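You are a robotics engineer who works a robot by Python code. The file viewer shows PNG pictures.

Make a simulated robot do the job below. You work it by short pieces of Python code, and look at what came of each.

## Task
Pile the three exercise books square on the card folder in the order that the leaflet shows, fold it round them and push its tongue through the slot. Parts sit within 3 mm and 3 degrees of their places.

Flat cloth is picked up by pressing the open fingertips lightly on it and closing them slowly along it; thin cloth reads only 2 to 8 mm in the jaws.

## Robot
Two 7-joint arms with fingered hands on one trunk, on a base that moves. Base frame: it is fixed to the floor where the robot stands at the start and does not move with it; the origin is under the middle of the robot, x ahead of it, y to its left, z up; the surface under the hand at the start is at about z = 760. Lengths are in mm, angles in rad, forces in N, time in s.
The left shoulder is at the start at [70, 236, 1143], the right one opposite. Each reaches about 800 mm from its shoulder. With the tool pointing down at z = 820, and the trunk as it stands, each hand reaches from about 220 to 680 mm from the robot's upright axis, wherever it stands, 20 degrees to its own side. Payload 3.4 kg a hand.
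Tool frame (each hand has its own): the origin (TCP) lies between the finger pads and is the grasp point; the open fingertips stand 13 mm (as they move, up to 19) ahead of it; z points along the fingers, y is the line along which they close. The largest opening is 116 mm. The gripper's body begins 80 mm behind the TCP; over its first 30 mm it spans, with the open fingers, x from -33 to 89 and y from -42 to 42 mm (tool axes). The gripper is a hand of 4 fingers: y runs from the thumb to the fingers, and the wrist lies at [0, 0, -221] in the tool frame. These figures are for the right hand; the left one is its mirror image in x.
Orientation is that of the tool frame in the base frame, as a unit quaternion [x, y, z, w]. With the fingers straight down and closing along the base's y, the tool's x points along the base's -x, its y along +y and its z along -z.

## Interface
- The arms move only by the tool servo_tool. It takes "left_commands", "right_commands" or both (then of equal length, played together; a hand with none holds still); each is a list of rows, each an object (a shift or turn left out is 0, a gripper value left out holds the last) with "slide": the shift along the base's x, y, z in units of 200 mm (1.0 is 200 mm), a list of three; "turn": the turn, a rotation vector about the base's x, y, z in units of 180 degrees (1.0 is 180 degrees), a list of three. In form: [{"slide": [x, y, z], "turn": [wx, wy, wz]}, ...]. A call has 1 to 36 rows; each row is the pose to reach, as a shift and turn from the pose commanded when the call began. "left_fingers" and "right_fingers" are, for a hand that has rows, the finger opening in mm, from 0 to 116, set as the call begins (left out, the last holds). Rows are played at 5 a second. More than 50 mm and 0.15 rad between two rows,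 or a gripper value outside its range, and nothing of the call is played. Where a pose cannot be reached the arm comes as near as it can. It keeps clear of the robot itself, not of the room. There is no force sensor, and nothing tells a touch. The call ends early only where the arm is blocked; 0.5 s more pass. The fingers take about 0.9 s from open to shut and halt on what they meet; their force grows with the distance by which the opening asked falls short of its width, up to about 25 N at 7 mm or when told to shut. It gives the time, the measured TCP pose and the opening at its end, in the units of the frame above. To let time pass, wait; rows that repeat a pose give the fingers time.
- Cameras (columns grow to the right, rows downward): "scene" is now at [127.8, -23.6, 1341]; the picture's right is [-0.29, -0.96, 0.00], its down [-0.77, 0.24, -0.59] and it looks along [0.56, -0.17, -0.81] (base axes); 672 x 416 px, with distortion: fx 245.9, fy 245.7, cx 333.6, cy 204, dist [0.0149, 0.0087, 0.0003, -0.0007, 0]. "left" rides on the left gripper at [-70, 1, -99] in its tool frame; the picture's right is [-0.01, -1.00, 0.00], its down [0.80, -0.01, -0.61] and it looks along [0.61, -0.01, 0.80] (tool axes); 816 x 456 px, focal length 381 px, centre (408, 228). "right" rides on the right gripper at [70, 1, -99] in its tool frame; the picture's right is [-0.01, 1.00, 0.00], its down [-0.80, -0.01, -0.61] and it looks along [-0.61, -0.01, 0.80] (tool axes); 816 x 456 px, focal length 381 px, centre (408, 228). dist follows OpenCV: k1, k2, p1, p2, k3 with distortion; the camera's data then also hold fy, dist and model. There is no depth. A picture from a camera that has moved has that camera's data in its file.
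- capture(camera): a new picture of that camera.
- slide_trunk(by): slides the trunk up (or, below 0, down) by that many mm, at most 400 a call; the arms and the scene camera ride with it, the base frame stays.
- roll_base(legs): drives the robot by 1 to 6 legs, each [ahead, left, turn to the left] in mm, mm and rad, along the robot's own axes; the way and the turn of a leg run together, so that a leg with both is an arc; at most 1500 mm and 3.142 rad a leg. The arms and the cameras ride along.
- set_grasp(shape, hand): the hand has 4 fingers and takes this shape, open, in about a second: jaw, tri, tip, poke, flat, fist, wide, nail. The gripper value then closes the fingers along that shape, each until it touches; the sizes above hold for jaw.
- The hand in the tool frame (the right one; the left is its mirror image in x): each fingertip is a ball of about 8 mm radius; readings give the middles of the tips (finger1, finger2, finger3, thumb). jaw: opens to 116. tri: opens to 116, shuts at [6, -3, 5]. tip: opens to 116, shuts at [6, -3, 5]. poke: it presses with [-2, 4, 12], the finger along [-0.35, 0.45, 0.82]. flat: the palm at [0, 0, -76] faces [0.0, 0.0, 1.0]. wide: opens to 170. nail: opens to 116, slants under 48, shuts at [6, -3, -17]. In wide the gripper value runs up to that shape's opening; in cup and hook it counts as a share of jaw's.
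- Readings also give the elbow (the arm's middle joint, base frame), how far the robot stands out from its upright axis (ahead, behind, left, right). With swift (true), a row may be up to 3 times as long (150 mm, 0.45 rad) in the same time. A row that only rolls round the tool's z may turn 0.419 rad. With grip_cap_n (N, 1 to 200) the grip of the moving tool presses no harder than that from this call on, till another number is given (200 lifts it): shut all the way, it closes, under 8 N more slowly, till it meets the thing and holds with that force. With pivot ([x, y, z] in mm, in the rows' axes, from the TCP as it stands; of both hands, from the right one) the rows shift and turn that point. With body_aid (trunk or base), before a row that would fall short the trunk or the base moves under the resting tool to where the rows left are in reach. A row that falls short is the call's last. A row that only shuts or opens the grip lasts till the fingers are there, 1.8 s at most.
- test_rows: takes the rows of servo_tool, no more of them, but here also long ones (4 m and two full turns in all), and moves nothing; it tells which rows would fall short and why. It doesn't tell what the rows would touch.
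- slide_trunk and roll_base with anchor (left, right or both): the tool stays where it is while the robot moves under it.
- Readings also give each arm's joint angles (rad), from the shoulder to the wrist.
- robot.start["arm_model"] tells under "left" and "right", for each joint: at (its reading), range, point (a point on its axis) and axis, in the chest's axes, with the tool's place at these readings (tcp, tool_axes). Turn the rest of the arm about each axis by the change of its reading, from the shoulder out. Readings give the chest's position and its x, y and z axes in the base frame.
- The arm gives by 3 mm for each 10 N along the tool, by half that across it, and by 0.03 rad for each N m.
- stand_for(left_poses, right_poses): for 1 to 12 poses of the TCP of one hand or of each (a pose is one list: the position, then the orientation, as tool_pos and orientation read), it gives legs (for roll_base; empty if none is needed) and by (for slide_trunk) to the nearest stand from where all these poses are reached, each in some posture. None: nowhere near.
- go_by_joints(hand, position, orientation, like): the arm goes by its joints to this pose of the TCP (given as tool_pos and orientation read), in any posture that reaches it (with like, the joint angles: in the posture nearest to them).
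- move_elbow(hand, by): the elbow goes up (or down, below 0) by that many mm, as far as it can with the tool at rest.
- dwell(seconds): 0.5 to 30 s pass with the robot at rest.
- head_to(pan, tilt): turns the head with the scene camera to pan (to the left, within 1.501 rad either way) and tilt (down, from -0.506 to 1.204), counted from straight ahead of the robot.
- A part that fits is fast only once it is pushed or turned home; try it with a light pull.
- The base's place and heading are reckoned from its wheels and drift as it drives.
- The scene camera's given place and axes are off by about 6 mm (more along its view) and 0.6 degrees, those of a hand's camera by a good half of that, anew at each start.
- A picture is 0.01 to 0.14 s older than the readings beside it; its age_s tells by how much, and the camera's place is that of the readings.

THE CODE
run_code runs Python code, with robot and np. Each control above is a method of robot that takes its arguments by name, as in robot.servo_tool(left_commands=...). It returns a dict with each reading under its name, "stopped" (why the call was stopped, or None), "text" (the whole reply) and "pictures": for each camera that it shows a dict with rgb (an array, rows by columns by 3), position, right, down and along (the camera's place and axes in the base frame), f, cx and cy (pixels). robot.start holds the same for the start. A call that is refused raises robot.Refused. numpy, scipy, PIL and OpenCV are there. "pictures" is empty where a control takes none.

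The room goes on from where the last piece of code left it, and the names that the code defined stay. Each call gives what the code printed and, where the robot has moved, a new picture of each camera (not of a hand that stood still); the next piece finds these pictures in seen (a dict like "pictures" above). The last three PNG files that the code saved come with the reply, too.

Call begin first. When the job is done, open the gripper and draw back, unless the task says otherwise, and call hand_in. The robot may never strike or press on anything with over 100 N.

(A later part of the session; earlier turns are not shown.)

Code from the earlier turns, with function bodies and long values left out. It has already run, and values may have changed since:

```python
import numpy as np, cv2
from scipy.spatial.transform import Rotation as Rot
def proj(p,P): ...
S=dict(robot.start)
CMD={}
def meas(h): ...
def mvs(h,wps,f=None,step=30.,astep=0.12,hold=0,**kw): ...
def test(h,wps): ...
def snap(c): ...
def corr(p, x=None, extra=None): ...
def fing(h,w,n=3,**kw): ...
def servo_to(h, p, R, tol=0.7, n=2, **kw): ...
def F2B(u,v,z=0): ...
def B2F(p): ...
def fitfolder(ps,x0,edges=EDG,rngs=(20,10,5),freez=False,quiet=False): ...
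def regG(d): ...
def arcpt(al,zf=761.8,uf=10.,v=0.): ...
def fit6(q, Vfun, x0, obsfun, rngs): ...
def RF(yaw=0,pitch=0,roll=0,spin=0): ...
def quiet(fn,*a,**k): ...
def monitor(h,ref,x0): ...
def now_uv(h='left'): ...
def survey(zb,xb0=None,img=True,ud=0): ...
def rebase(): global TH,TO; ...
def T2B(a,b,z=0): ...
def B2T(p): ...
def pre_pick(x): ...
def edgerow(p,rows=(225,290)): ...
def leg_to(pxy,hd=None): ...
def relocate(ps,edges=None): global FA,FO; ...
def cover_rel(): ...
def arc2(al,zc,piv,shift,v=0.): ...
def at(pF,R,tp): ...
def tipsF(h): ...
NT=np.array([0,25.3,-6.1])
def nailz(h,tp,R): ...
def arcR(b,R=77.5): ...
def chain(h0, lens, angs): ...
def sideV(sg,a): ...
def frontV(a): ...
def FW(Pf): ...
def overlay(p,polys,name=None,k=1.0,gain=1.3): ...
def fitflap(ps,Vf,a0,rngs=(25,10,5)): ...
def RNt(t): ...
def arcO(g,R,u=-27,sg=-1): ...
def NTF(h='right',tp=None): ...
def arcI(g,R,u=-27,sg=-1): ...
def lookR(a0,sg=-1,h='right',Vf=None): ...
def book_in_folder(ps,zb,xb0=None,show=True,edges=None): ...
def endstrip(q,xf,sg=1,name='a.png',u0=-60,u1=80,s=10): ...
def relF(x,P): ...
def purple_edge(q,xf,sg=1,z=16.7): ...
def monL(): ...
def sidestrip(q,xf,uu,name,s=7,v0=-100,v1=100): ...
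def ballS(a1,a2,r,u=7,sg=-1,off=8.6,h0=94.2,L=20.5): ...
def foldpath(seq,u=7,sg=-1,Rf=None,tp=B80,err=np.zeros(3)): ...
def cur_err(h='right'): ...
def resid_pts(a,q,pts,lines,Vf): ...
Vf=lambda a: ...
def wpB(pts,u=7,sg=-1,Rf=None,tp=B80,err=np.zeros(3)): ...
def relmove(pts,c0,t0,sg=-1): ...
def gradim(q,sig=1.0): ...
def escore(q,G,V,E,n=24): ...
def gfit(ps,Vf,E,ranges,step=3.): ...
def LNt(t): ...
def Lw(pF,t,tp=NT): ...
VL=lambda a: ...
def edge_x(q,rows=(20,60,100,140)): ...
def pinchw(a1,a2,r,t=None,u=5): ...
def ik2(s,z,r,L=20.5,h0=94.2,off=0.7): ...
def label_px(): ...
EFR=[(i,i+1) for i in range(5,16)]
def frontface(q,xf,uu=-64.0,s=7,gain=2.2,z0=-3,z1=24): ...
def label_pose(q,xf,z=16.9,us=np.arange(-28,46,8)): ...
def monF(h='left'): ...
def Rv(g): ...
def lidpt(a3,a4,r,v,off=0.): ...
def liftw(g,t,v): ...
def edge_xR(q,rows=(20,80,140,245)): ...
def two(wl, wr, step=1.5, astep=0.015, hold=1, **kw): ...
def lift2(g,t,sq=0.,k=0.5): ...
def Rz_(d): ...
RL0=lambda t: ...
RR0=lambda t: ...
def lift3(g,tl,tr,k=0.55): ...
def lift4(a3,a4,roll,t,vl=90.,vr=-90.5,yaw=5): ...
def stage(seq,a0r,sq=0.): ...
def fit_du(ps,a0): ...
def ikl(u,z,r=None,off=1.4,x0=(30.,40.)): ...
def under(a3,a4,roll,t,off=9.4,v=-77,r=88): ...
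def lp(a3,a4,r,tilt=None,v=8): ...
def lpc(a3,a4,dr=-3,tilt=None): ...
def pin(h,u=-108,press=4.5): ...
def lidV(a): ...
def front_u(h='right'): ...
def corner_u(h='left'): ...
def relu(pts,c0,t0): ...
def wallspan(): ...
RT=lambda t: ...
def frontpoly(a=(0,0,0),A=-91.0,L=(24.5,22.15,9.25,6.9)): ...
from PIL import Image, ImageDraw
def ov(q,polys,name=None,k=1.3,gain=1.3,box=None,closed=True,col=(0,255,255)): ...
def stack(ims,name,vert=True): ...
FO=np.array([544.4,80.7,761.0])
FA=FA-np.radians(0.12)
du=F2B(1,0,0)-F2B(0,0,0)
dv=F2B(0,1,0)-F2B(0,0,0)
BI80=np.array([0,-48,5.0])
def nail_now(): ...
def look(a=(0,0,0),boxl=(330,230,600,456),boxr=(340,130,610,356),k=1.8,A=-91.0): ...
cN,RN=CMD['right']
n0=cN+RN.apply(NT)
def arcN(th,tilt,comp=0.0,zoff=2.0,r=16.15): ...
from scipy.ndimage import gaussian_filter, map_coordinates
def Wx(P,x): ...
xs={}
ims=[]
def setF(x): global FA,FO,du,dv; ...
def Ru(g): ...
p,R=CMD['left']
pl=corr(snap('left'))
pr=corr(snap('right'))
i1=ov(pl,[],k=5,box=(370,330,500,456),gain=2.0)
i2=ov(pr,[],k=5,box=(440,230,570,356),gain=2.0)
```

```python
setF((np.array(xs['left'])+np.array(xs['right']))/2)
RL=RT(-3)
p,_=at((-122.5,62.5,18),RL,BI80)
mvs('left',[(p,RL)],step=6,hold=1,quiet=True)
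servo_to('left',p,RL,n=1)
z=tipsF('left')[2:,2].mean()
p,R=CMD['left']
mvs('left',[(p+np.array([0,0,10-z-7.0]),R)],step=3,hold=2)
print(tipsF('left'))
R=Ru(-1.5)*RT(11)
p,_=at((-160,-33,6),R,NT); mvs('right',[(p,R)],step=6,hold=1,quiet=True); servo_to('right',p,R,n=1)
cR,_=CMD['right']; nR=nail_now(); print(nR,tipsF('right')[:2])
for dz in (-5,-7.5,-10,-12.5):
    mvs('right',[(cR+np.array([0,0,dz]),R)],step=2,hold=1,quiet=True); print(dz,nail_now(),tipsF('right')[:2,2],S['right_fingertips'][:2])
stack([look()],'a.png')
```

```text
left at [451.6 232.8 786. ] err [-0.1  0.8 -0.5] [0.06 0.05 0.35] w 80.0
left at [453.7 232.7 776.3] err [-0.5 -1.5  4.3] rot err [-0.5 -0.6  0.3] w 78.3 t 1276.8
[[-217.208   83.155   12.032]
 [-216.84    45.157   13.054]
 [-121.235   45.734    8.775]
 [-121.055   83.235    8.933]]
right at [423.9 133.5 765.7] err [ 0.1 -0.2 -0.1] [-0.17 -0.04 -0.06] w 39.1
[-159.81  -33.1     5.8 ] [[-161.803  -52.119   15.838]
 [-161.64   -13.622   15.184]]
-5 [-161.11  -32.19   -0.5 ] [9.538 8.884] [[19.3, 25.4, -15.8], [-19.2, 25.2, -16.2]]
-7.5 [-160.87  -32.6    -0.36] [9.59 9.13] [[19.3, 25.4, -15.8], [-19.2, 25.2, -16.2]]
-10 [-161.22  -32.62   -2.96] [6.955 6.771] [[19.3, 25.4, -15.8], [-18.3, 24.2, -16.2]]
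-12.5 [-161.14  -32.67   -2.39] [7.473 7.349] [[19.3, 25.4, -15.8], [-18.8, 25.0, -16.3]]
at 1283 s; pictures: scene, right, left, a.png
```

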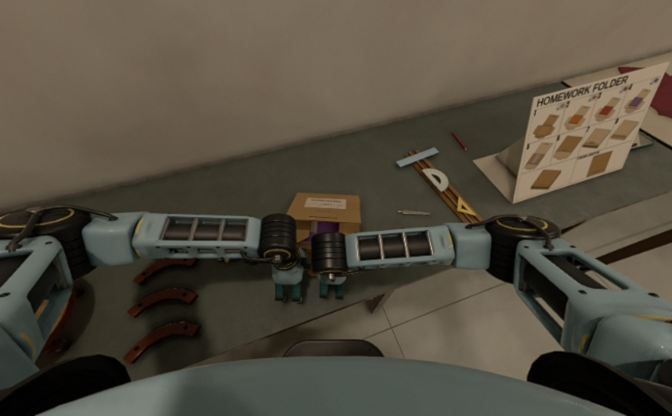

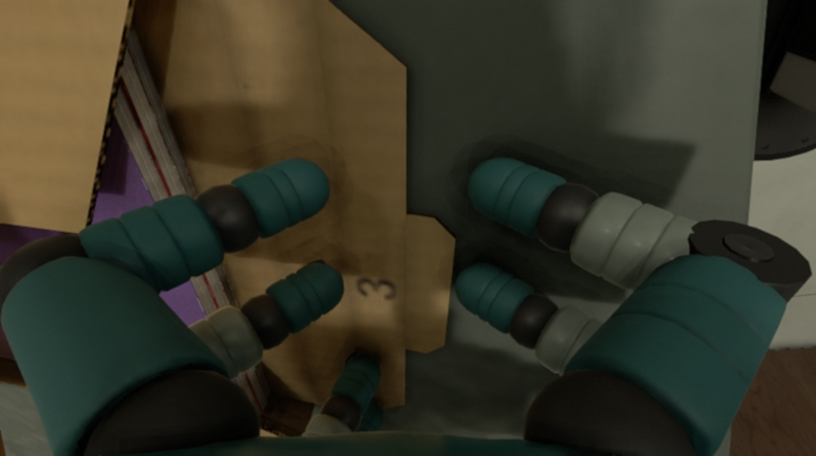

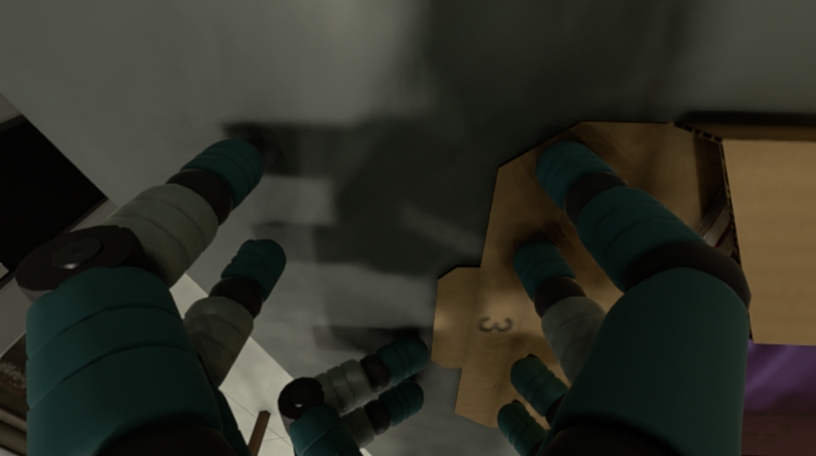

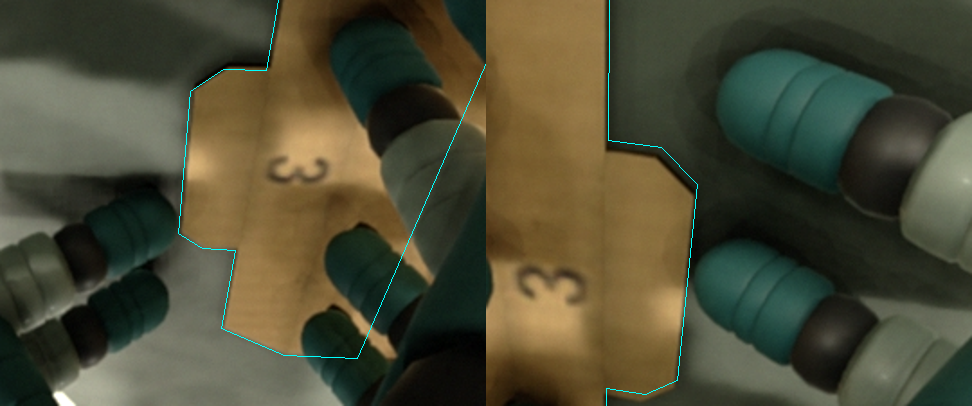

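```python
c,R=CMD['right']
ims=[]
for d in (6,9,11.5):
    mvs('right',[(c+du*d,R)],step=1.2,hold=1,quiet=True); print(d,nail_now(),tipsF('right')[1], S['right_fingertips'][:2])
    ims.append(look())
stack(ims,'a.png')
```

```text
6 [-157.51  -31.81   -0.75] [-160.966  -13.098    7.394] [[18.7, 26.5, -14.9], [-18.6, 27.1, -15.0]]
9 [-155.25  -31.56   -0.2 ] [-158.76   -12.884    8.008] [[18.6, 26.3, -17.3], [-18.6, 27.1, -15.0]]
11.5 [-153.28  -30.84   -1.22] [-156.021  -11.717    8.19 ] [[18.6, 26.3, -17.3], [-19.0, 26.1, -16.1]]
at 1287 s; pictures: scene, right, left, a.png
```

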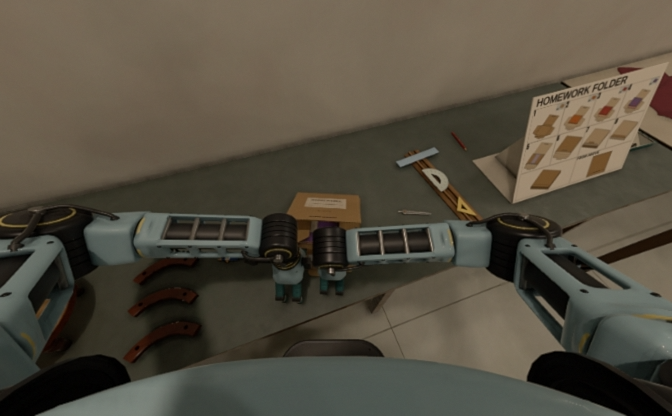

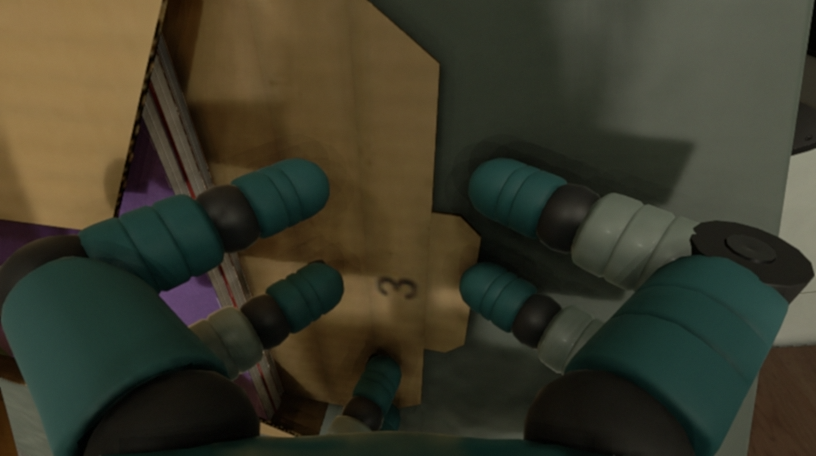

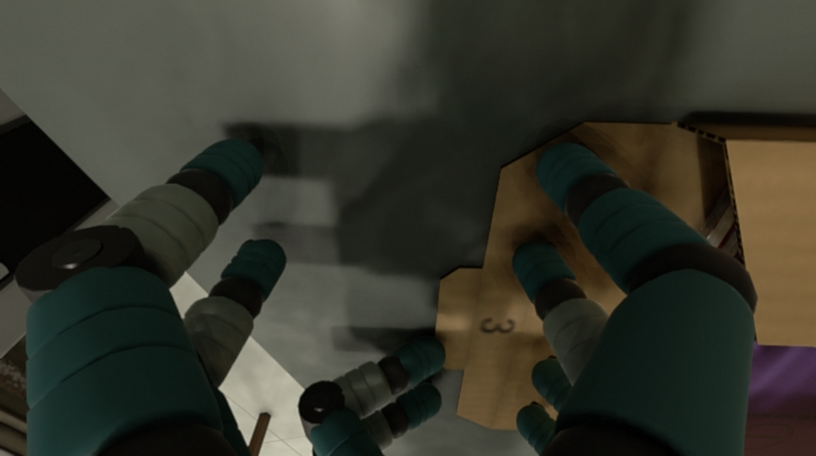

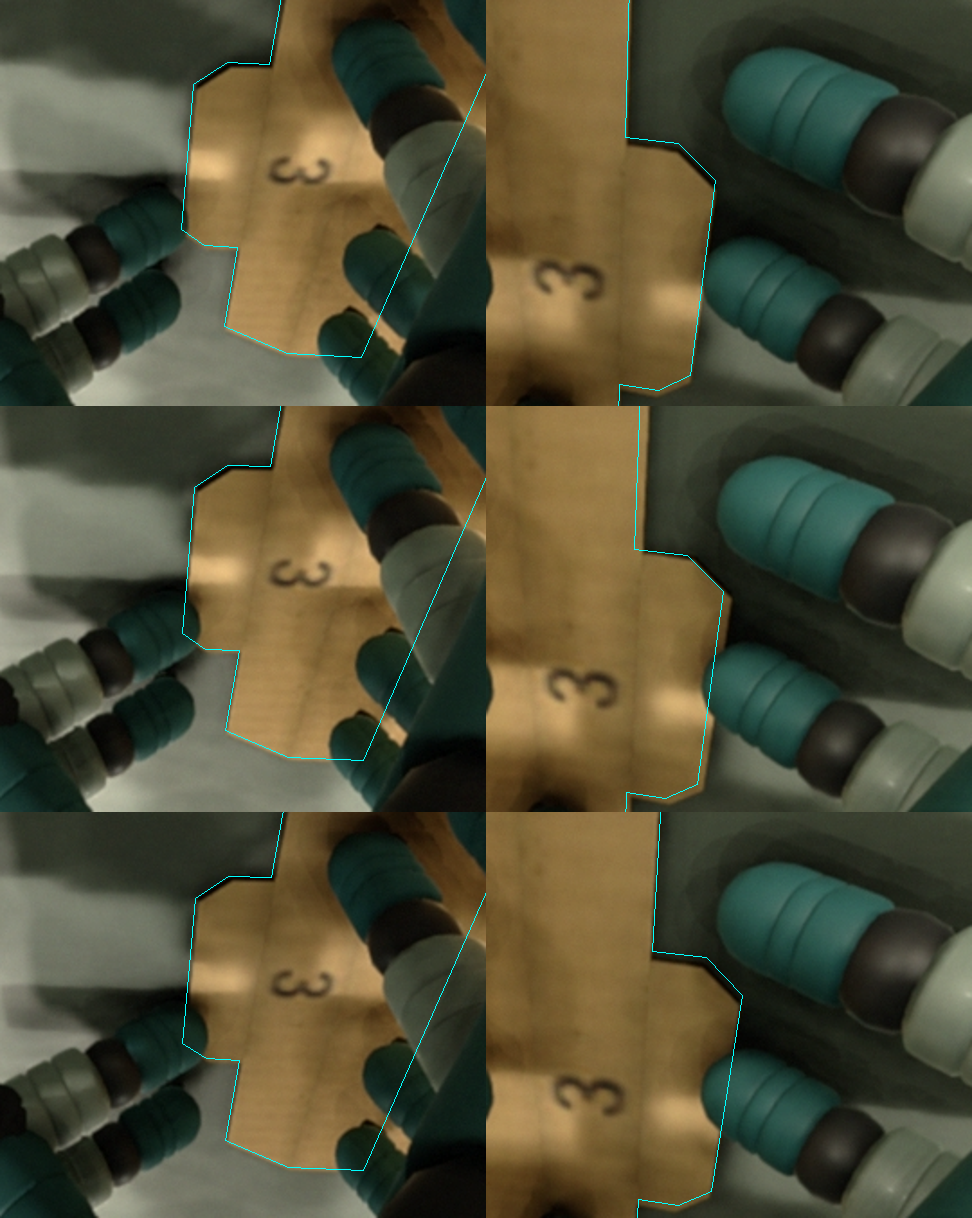

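```python
def edge_off(q,P0,P1,x,n=9,half=6,t0=0.15,t1=0.85):
    # signed px offset (outward along image normal) of strongest card/ground edge from the model segment
    ch=q['rgb'].astype(float); ch=gaussian_filter(ch[...,0]-ch[...,2],0.7)
    a,b=proj(q,Wx([P0,P1],x)); t=(b-a)/np.linalg.norm(b-a); nn=np.array([-t[1],t[0]])
    ss=np.arange(-half,half+0.01,0.1); pr_=0
    for f in np.linspace(t0,t1,n):
        c_=a+(b-a)*f; pts=c_+ss[:,None]*nn
        pr_=pr_+map_coordinates(ch,[pts[:,1],pts[:,0]],order=1)
    g=np.abs(np.gradient(gaussian_filter(pr_,4)))
    return round(ss[np.argmax(g)],2)
def tongue_state(show=True):
    q=corr(snap('left'))
    import io,contextlib
    x=fitfolder([q],[FO[0],FO[1],FA,761],edges=[(5,6),(6,7),(7,8),(13,14),(14,15),(15,16)],rngs=(12,6,4),quiet=True)
    out=[]
    for a in (0,5):
        V,_=frontpoly((0,0,a))
        out.append([edge_off(q,V[3],V[4],x),edge_off(q,V[4],V[5],x),edge_off(q,V[5],V[6],x,t1=0.5)])
    print('folder',B2F(np.r_[x[0],x[1],761]).round(1)[:2],round(np.degrees(x[2]-FA),2),'tip u',B2F(Wx([[-153.8,-12,0]],x)[0]).round(1)[0],'offs',np.array(out).tolist())
    return q,x
q,x=tongue_state()
ims=[ov(q,[],k=4,box=(400,240,520,400),gain=1.8)]
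for d in (13,14.5):
    mvs('right',[(c+du*d,R)],step=0.8,hold=1,quiet=True); print(d,nail_now(),tipsF('right')[1], S['right_fingertips'][:2])
    q,x=tongue_state(); ims.append(ov(q,[],k=4,box=(400,240,520,400),gain=1.8))
stack(ims,'a.png',vert=False)
```

```text
folder [ 0.8 -0.7] -0.01 tip u -153.0 offs [[-0.6, -0.6, 0.3], [-0.0, 1.2, 0.8]]
13 [-152.08  -31.03   -0.68] [-154.862  -11.969    8.836] [[18.6, 26.3, -17.3], [-19.0, 26.1, -16.1]]
folder [0.9 0.9] 0.12 tip u -152.9 offs [[-1.3, -1.1, 0.6], [-0.7, 0.7, 1.1]]
14.5 [-151.38  -31.14   -0.38] [-154.163  -12.072    9.136] [[18.6, 26.3, -17.3], [-19.0, 26.1, -16.1]]
folder [1.9 1.7] 0.48 tip u -151.8 offs [[-1.4, -0.9, 0.6], [-0.7, 0.8, 1.1]]
at 1289 s; pictures: scene, a.png
```

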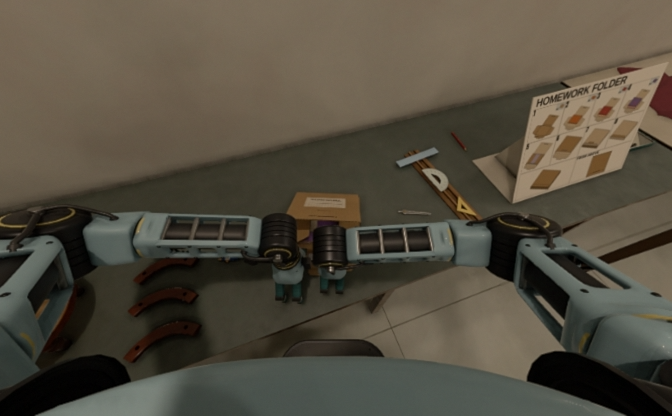

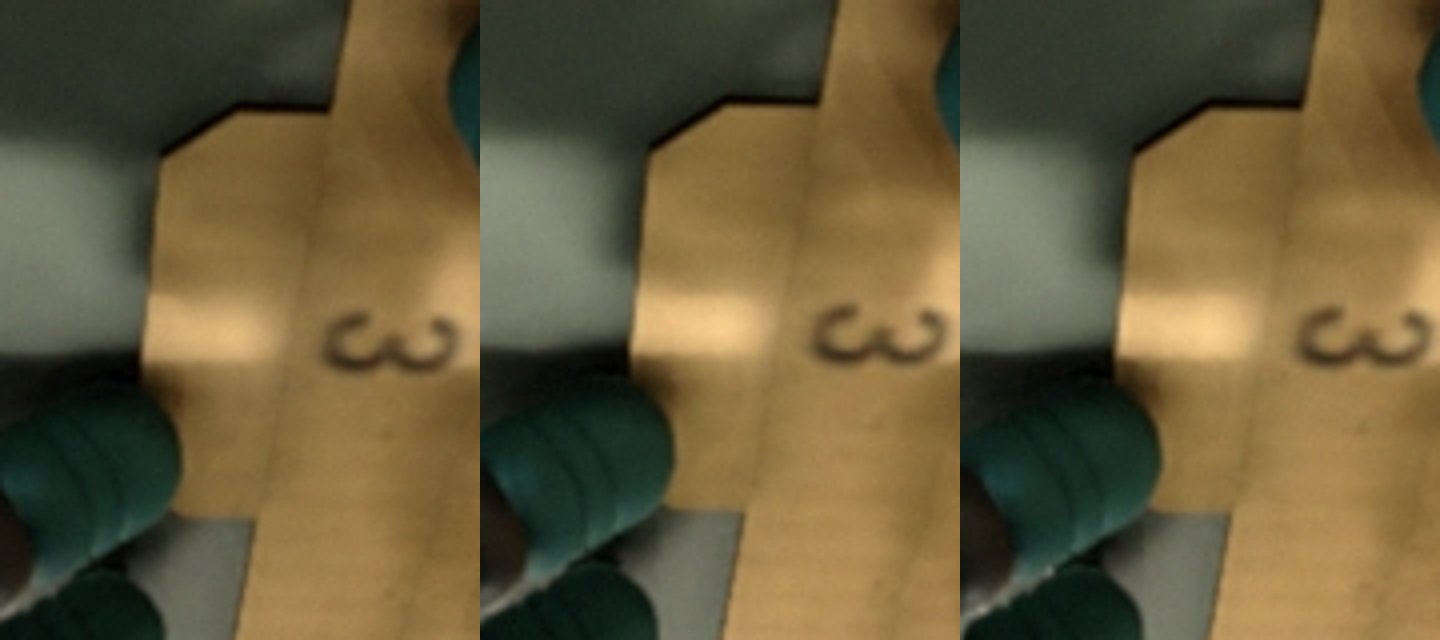

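```python
cN,RN=CMD['right']
ims=[]
for (d_,z_) in ((-3.2,4.5),(-3.0,7.0),(-2.4,9.5)):
    mvs('right',[(cN+du*d_+np.array([0,0,z_]),RN)],step=0.6,hold=1,quiet=True); print(d_,z_,nail_now(),tipsF('right')[1], S['right_fingertips'][:2])
    q,x=tongue_state(); ims.append(ov(q,[],k=4,box=(400,240,520,400),gain=1.8))
stack(ims,'a.png',vert=False)
```

```text
-3.2 4.5 [-150.74  -32.37   -0.79] [-154.282  -12.745    6.958] [[18.6, 26.3, -17.3], [-19.5, 27.2, -14.7]]
folder [2.6 0.4] 0.6 tip u -151.1 offs [[-2.2, -1.5, 1.0], [-1.5, 0.2, 1.4]]
-3.0 7.0 [-149.88  -31.29    0.14] [-154.25   -12.206    8.336] [[18.6, 26.3, -17.3], [-18.9, 27.9, -15.4]]
folder [2.6 0.5] 0.61 tip u -151.0 offs [[-2.0, -1.6, 1.0], [-1.3, 0.2, 1.4]]
-2.4 9.5 [-149.56  -32.58    2.95] [-153.314  -13.668   10.877] [[18.6, 26.3, -17.3], [-18.7, 27.3, -15.1]]
folder [3.9 1.4] 0.82 tip u -149.7 offs [[-2.5, -3.6, -0.1], [-1.8, -1.9, 0.3]]
at 1295 s; pictures: scene, right, a.png
```

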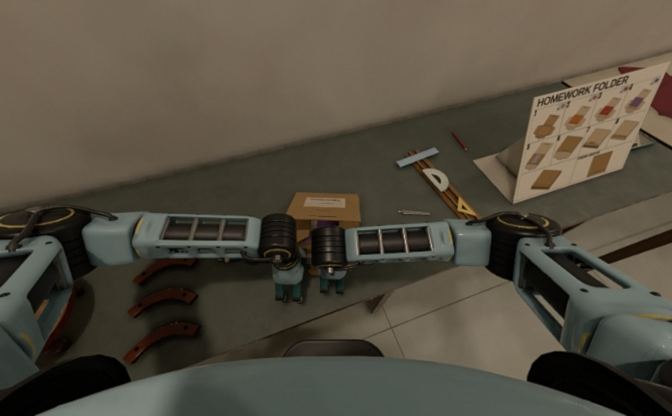

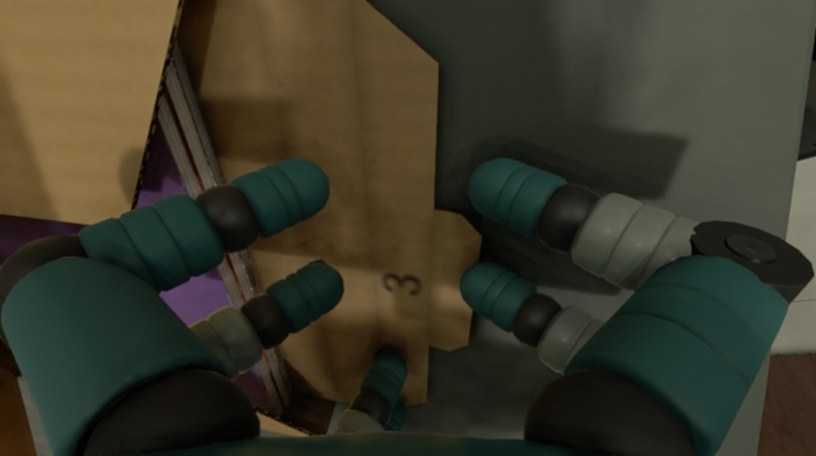

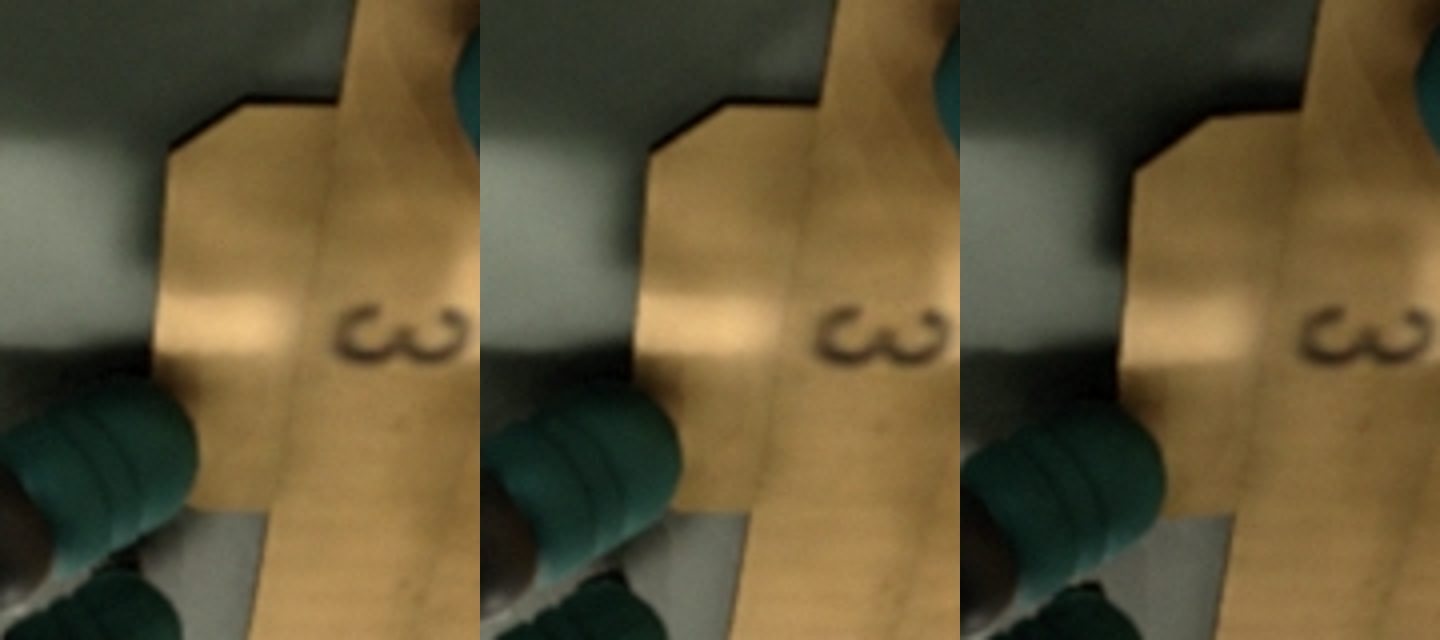

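```python
Cu,Cz=-134.1,-0.7
pn_cmd=CMD['right'][0]+CMD['right'][1].apply(NT); print('cmd nail',B2F(pn_cmd))
off=np.array([-147.7,0,2.8])-B2F(pn_cmd); vN=B2F(pn_cmd)[1]; print(off)
def arcT(ph,r,tilt):
    t=np.radians(ph); R=Ru(-1.5)*RT(tilt)
    return at((Cu-r*np.cos(t)-off[0],vN,Cz+r*np.sin(t)-off[2]),R,NT)
mvs('right',[arcT(24,14.1,11),arcT(34,14.0,12),arcT(45,13.8,14)],step=0.6,astep=0.012,hold=1,quiet=True)
print(nail_now(),tipsF('right')[1], S['right_fingertips'][:2])
def look2(angs,name='a.png',fit=True,k=3):
    pl=corr(snap('left')); pr=corr(snap('right')); ims=[]
    for q,box in ((pl,(390,220,600,440)),(pr,(340,170,550,390))):
        x=fitfolder([q],[FO[0],FO[1],FA,761],edges=[(5,6),(6,7),(7,8),(13,14),(14,15),(15,16)],rngs=(20,10,4),quiet=True) if fit else [FO[0],FO[1],FA]
        print('folder',B2F(np.r_[x[0],x[1],761]).round(1)[:2],round(np.degrees(x[2]-FA),2),'C u',B2F(Wx([[-137.65,-12,0]],x)[0]).round(1)[0])
        ims.append(ov(q,[Wx(frontpoly(a)[0],x) for a in angs],k=k,box=box,gain=1.8))
    stack(ims,name,vert=False)
look2([(0,0,45)])
```

```text
cmd nail [-146.363  -30.841    2.84 ]
[-1.337 30.841 -0.04 ]
[-144.2   -31.47    8.76] [-147.548  -12.043   17.538] [[18.6, 26.3, -17.3], [-19.2, 26.3, -15.9]]
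folder [4.1 2.5] 1.35 C u -133.3
folder [3.8 2.6] 1.23 C u -133.5
at 1299 s; pictures: scene, right, a.png
```

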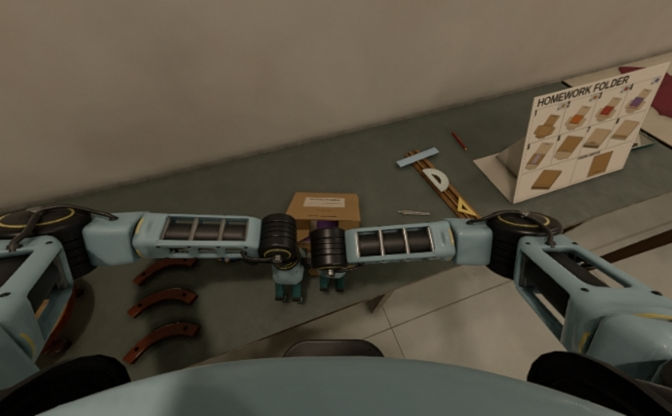

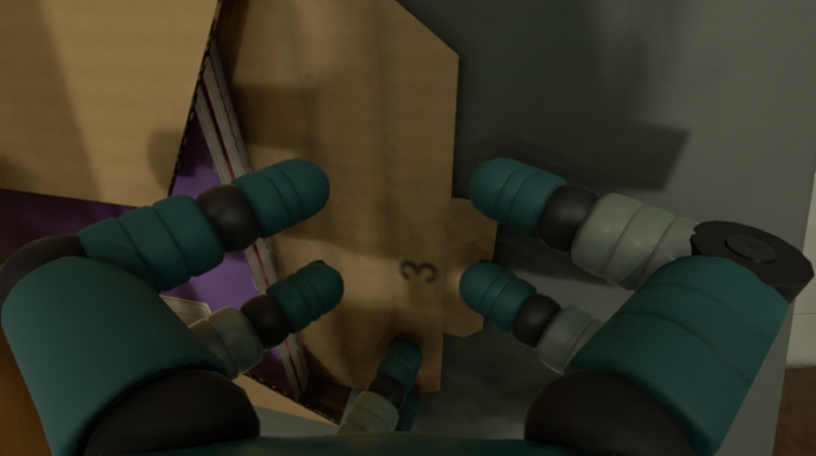

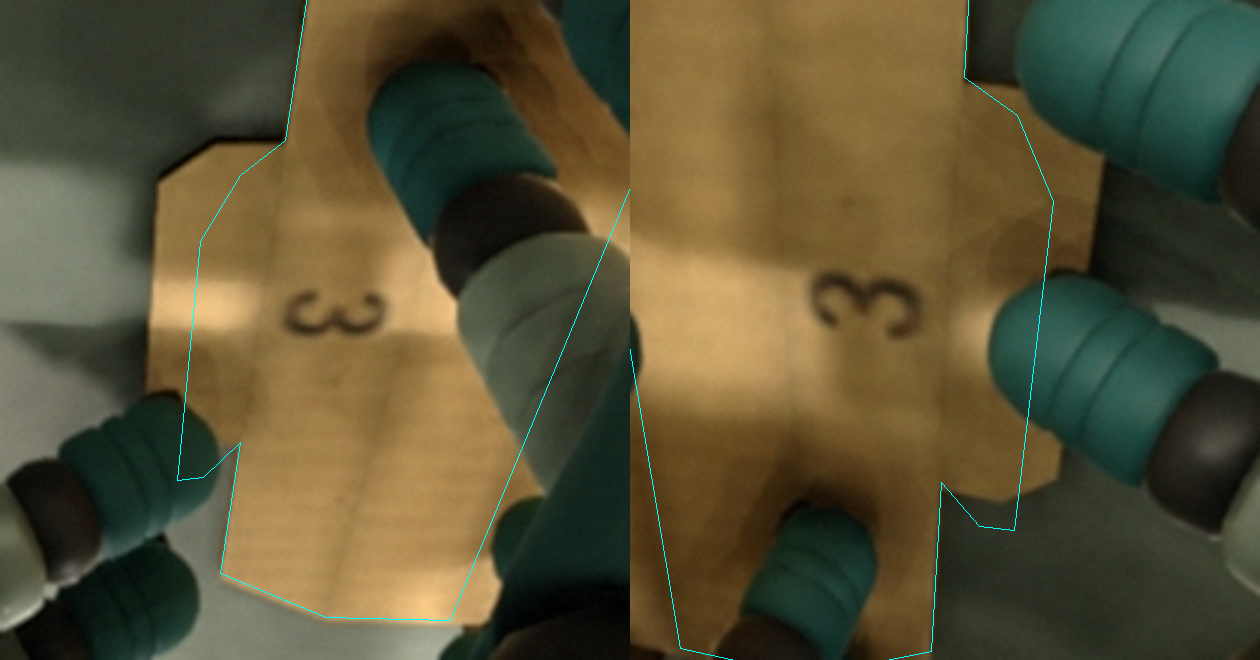

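```python
R=RT(0)
p,R0=CMD['right']
mvs('right',[(p+np.array([0,0,12])-du*8,R0),(F2B(-165,-40,38),R)],step=8,astep=0.08,hold=1,quiet=True)
ims=[]
for w in (48,60,70,80):
    fing('right',w)
    q=corr(snap('right')); ims.append(ov(q,[],k=2.2,box=(440,120,740,380),gain=1.8))
I1=Image.new('RGB',(1320,1144))
for i,im in enumerate(ims): I1.paste(im,((i%2)*660,(i//2)*572))
I1.save('a.png')
```

```text
48 -> 47.5 [[19.9, 28.6, -14.3], [-19.4, 28.6, -14.3], [-19.2, -27.9, -14.3], [18.5, -29.5, -13.9]] [392.4, 147.0, 797.6]
60 -> 60.0 [[18.7, 37.8, -5.8], [-18.9, 38.1, -7.9], [-19.7, -39.0, -7.0], [19.4, -37.9, -5.7]] [392.5, 147.2, 797.6]
70 -> 69.5 [[19.2, 42.9, 1.8], [-18.9, 43.6, 3.1], [-19.3, -42.6, 2.2], [18.1, -44.4, 3.1]] [392.5, 147.2, 797.6]
80 -> 80.4 [[18.8, 47.7, 3.8], [-19.1, 48.2, 5.3], [-18.8, -48.2, 5.4], [18.4, -49.7, 5.2]] [392.4, 147.1, 797.6]
at 1305 s; pictures: scene, right, a.png
```

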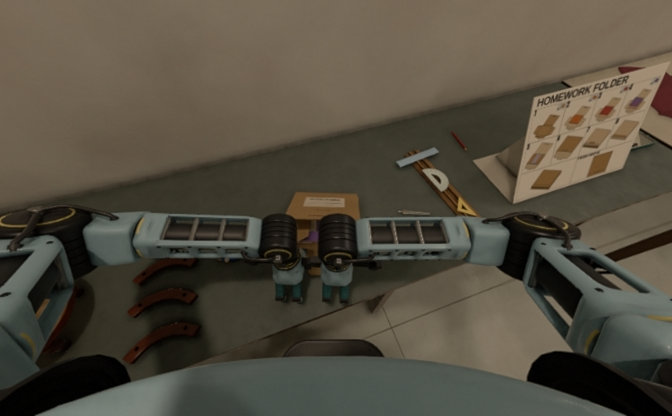

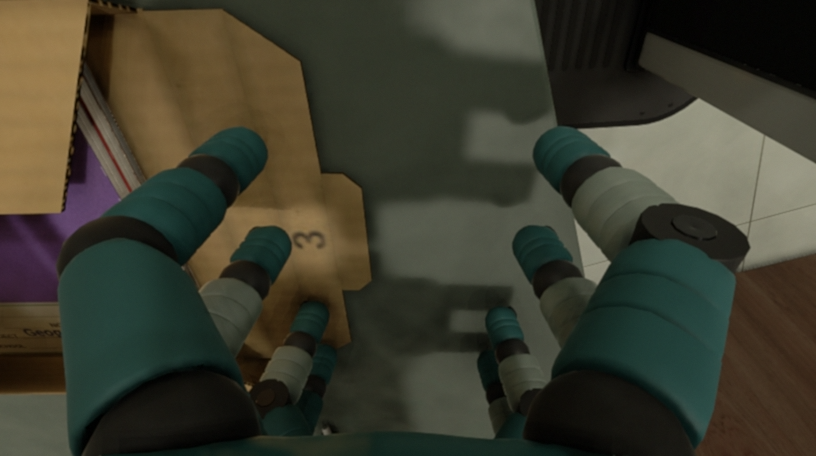

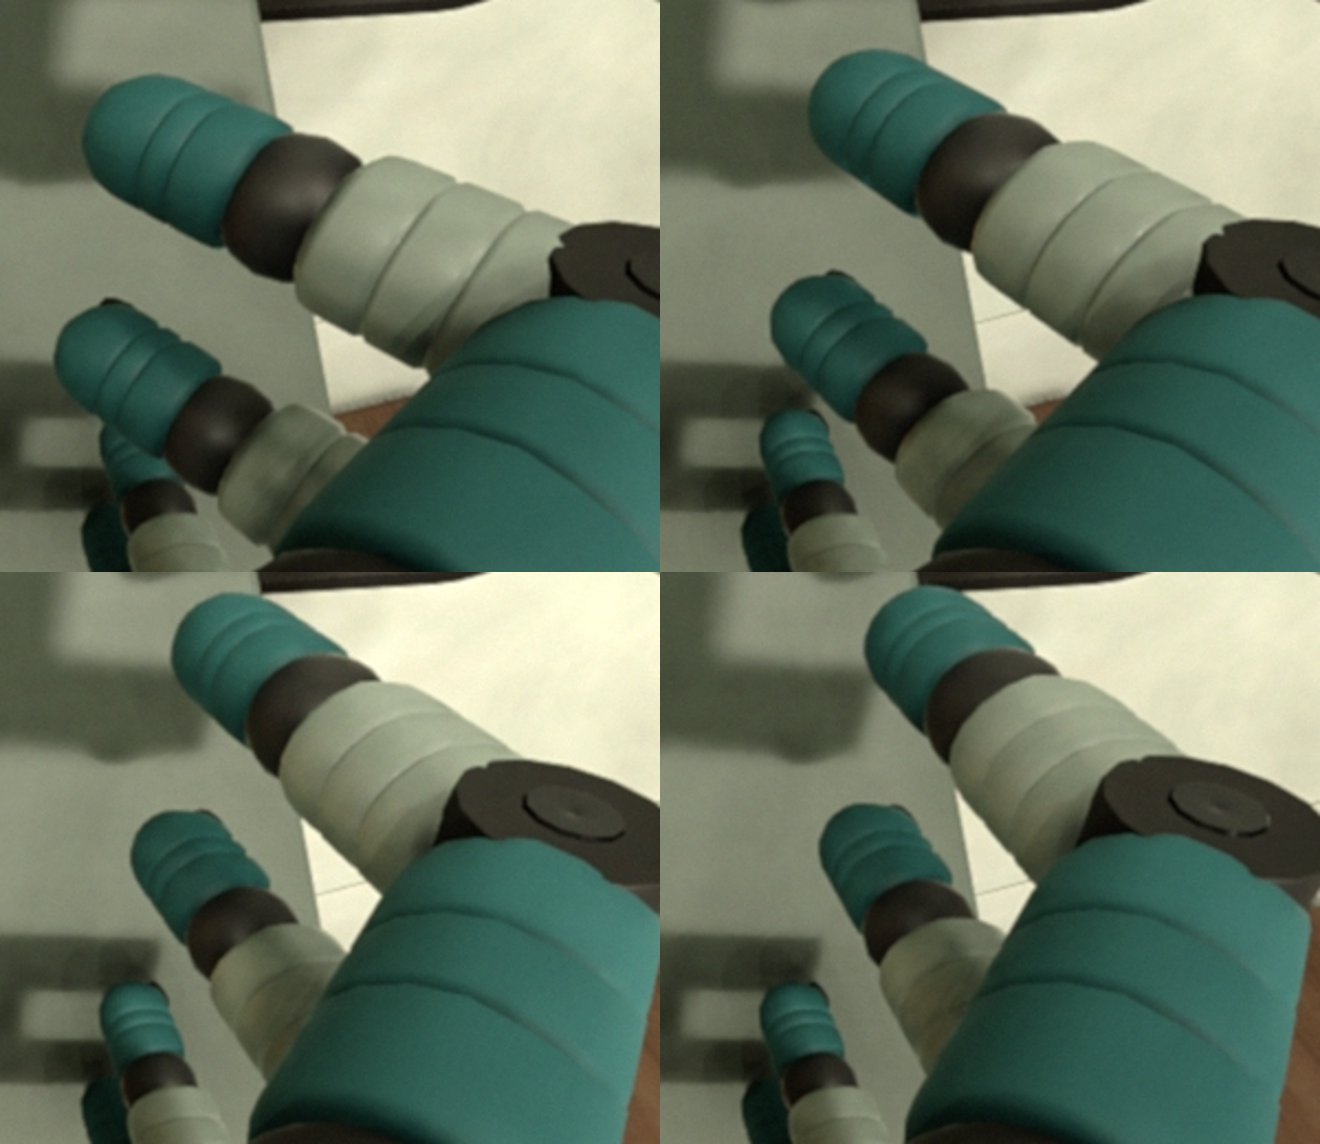

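```python
p,R=CMD['left']
mvs('left',[(p+np.array([0,0,20]),R)],step=5,hold=0,quiet=True)
mvs('left',[(F2B(-160,165,45),RT(0))],step=20,hold=1,quiet=True)
wps=[(F2B(-165,-20,45),RF(45)),(F2B(-160,0,30),RF(0)),(F2B(-160,0,0),Rv(-3)*RF(0)),(F2B(-140,0,45),Rv(-28)*RF(0))]
print(test('right',wps))
fing('right',58)
mvs('right',wps[:2],step=15,astep=0.12,hold=2)
pl=corr(snap('left')); pr=corr(snap('right'))
for nm,q in (('left',pl),('right',pr)):
    x=fitfolder([q],[FO[0],FO[1],FA,761],edges=EFR,rngs=(25,12,6,4),quiet=False); xs[nm]=x
    print(nm,B2F(np.r_[x[0],x[1],761]), np.degrees(x[2]-FA))
print(S['right_joint angles'])
```

```text
every row is in reach
right fingertips at the last pose, as now bent (base frame): [[450.0, 213.0, 810.0], [476.0, 194.0, 792.0], [419.0, 116.0, 791.0], [392.0, 136.0, 809.0]]
58 -> 57.9 [[18.7, 35.5, -6.9], [-19.2, 36.6, -7.4], [-19.0, -36.0, -7.7], [18.9, -38.1, -7.0]] [392.9, 147.5, 798.0]
right at [419.8 176.3 790. ] err [-2.8  0.6 -1. ] rot err [0.  0.1 0.1] w 57.9 t 1313.3
folder [555.021  79.46 ] -35.38 761.0 [0.11] [41]
left [3.677 1.639 0.   ] 1.2181882107388635
folder [554.851  80.376] -35.44 761.0 [0.15] [62]
right [2.995 2.273 0.   ] 1.1574298337348703
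[0.599, 0.201, -1.29, 1.826, -2.499, 1.777, 3.018]
at 1313 s; pictures: scene, right, left
```

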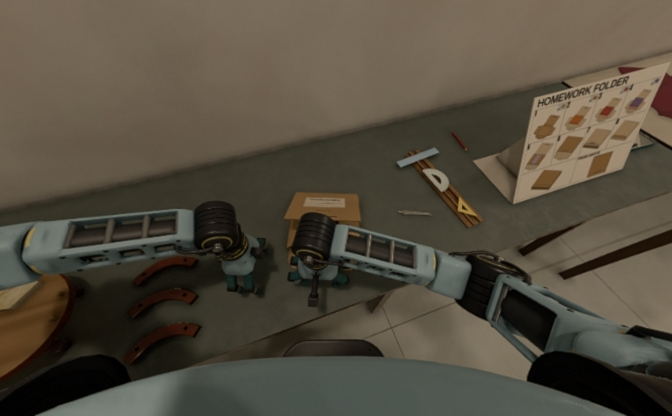

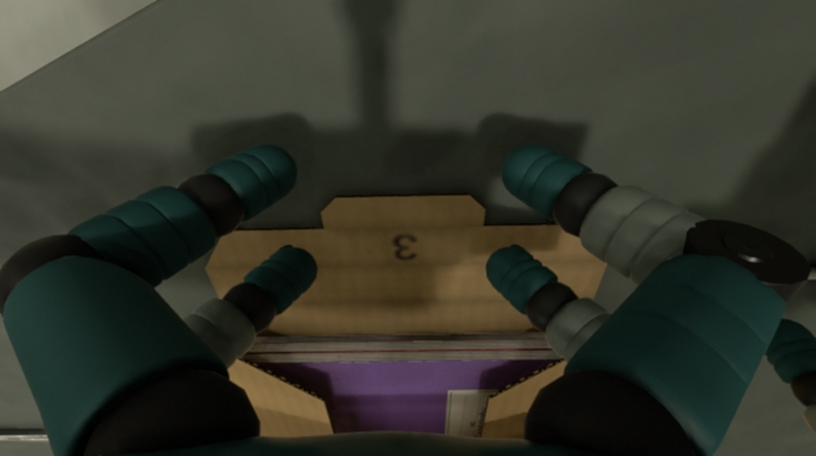

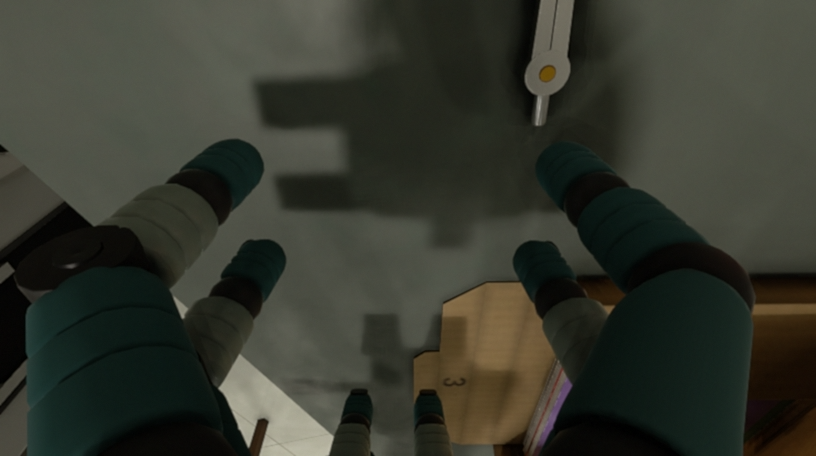

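```python
setF((np.array(xs['left'])+np.array(xs['right']))/2)
fing('right',56)
RS=Rv(-3)*RF(0)
TS=np.array([-19,0,1.0])
p,_=at((-144,0,6),RS,TS)
mvs('right',[(p,RS)],step=6,hold=1,quiet=True); servo_to('right',p,RS,n=2)
def tsnow():
    p,R=meas('right'); return B2F(p+R.apply(TS)).round(2)
print(tsnow(),tipsF('right'))
pl=corr(snap('left')); pr=corr(snap('right'))
V,_=frontpoly()
def tipbox(h='right',i=(1,2)):
    return
stack([ov(pr,[FW(V)],k=3,box=(230,180,580,340),gain=1.8),ov(pl,[FW(V)],k=4,box=(300,300,560,456),gain=1.8)],'a.png')
x=fitfolder([pr],[FO[0],FO[1],FA,761],edges=EFR,rngs=(12,6,4),quiet=True); print(B2F(Wx([[-144,0,0]],x)[0]))
```

```text
56 -> 56.1 [[19.1, 35.4, -7.3], [-18.6, 35.0, -9.1], [-19.3, -35.2, -9.0], [18.9, -34.7, -9.3]] [419.8, 176.5, 790.1]
right at [422.5 174.6 768.8] err [ 0.3  0.3 -0.2] [-0.02 -0.11  0.25] w 56.1
[-143.87    0.5     5.84] [[-181.658   35.735   16.083]
 [-143.914   35.497   15.974]
 [-142.918  -34.699   15.786]
 [-181.056  -34.365   18.018]]
[-143.525    0.276    0.   ]
at 1317 s; pictures: scene, right, a.png
```

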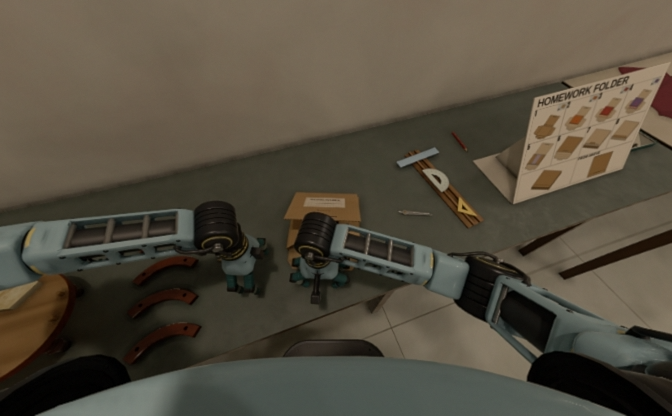

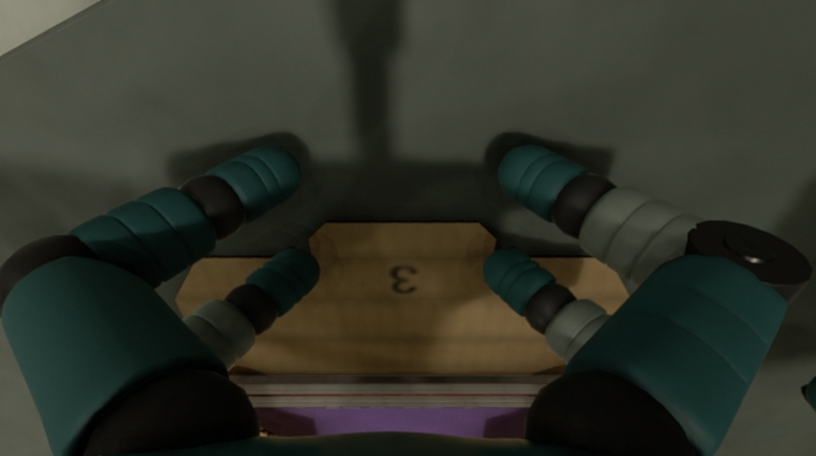

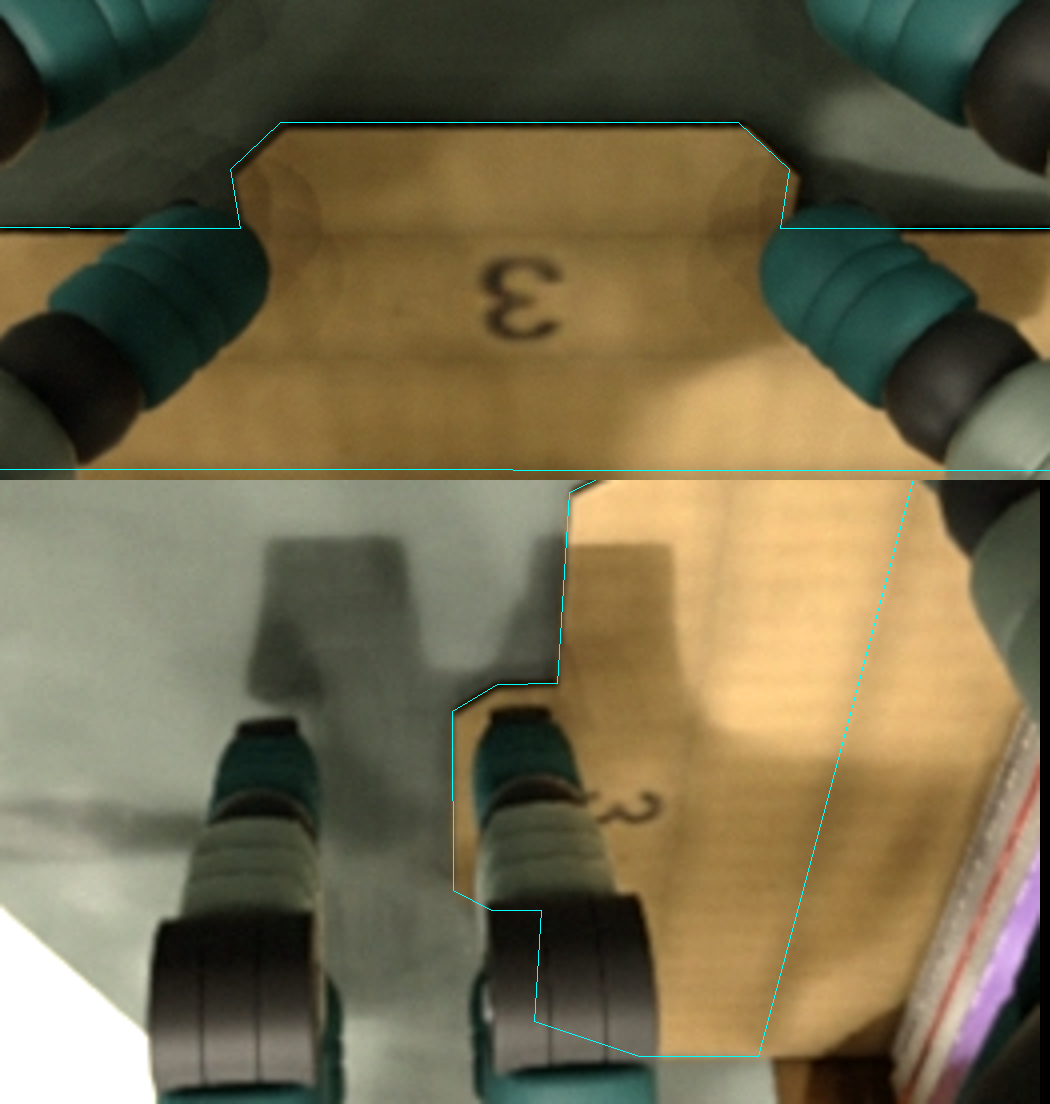

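```python
c,R=CMD['right']
c=c-du*1.0
for dz in (-5,-9,-11.5):
    mvs('right',[(c+np.array([0,0,dz]),R)],step=2,hold=1,quiet=True); print(dz,tsnow(),tipsF('right')[:,2])
def lookS(a=(0,0,0),k=2.2):
    pl=corr(snap('left')); pr=corr(snap('right')); V,_=frontpoly(a)
    i1=ov(pr,[FW(V)],k=k,box=(200,170,610,370),gain=1.8); i2=ov(pl,[FW(V)],k=k,box=(330,256,560,456),gain=1.8)
    I=Image.new('RGB',(i1.width+i2.width,max(i1.height,i2.height))); I.paste(i1,(0,0)); I.paste(i2,(i1.width,0)); return I
ims=[lookS()]
fing('right',42,grip_cap_n=12)
print(tsnow(),tipsF('right'))
ims.append(lookS())
stack(ims,'a.png')
```

```text
-5 [-142.96    0.42    1.44] [11.683 11.574 11.386 13.618]
-9 [-144.38    0.88   -2.12] [8.069 8.031 7.802 9.962]
-11.5 [-144.3     0.94   -2.32] [7.869 7.831 7.602 9.762]
42 -> 45.8 [[18.1, 25.6, -15.6], [-18.9, 33.6, -11.1], [-19.3, -32.9, -9.8], [19.1, -27.3, -14.8]] [421.6, 175.0, 760.2]
[-144.84    0.27   -2.76] [[-181.114   25.773   15.713]
 [-144.408   33.865    9.354]
 [-143.915  -32.633    7.989]
 [-182.027  -27.129   14.928]]
at 1322 s; pictures: scene, right, a.png
```

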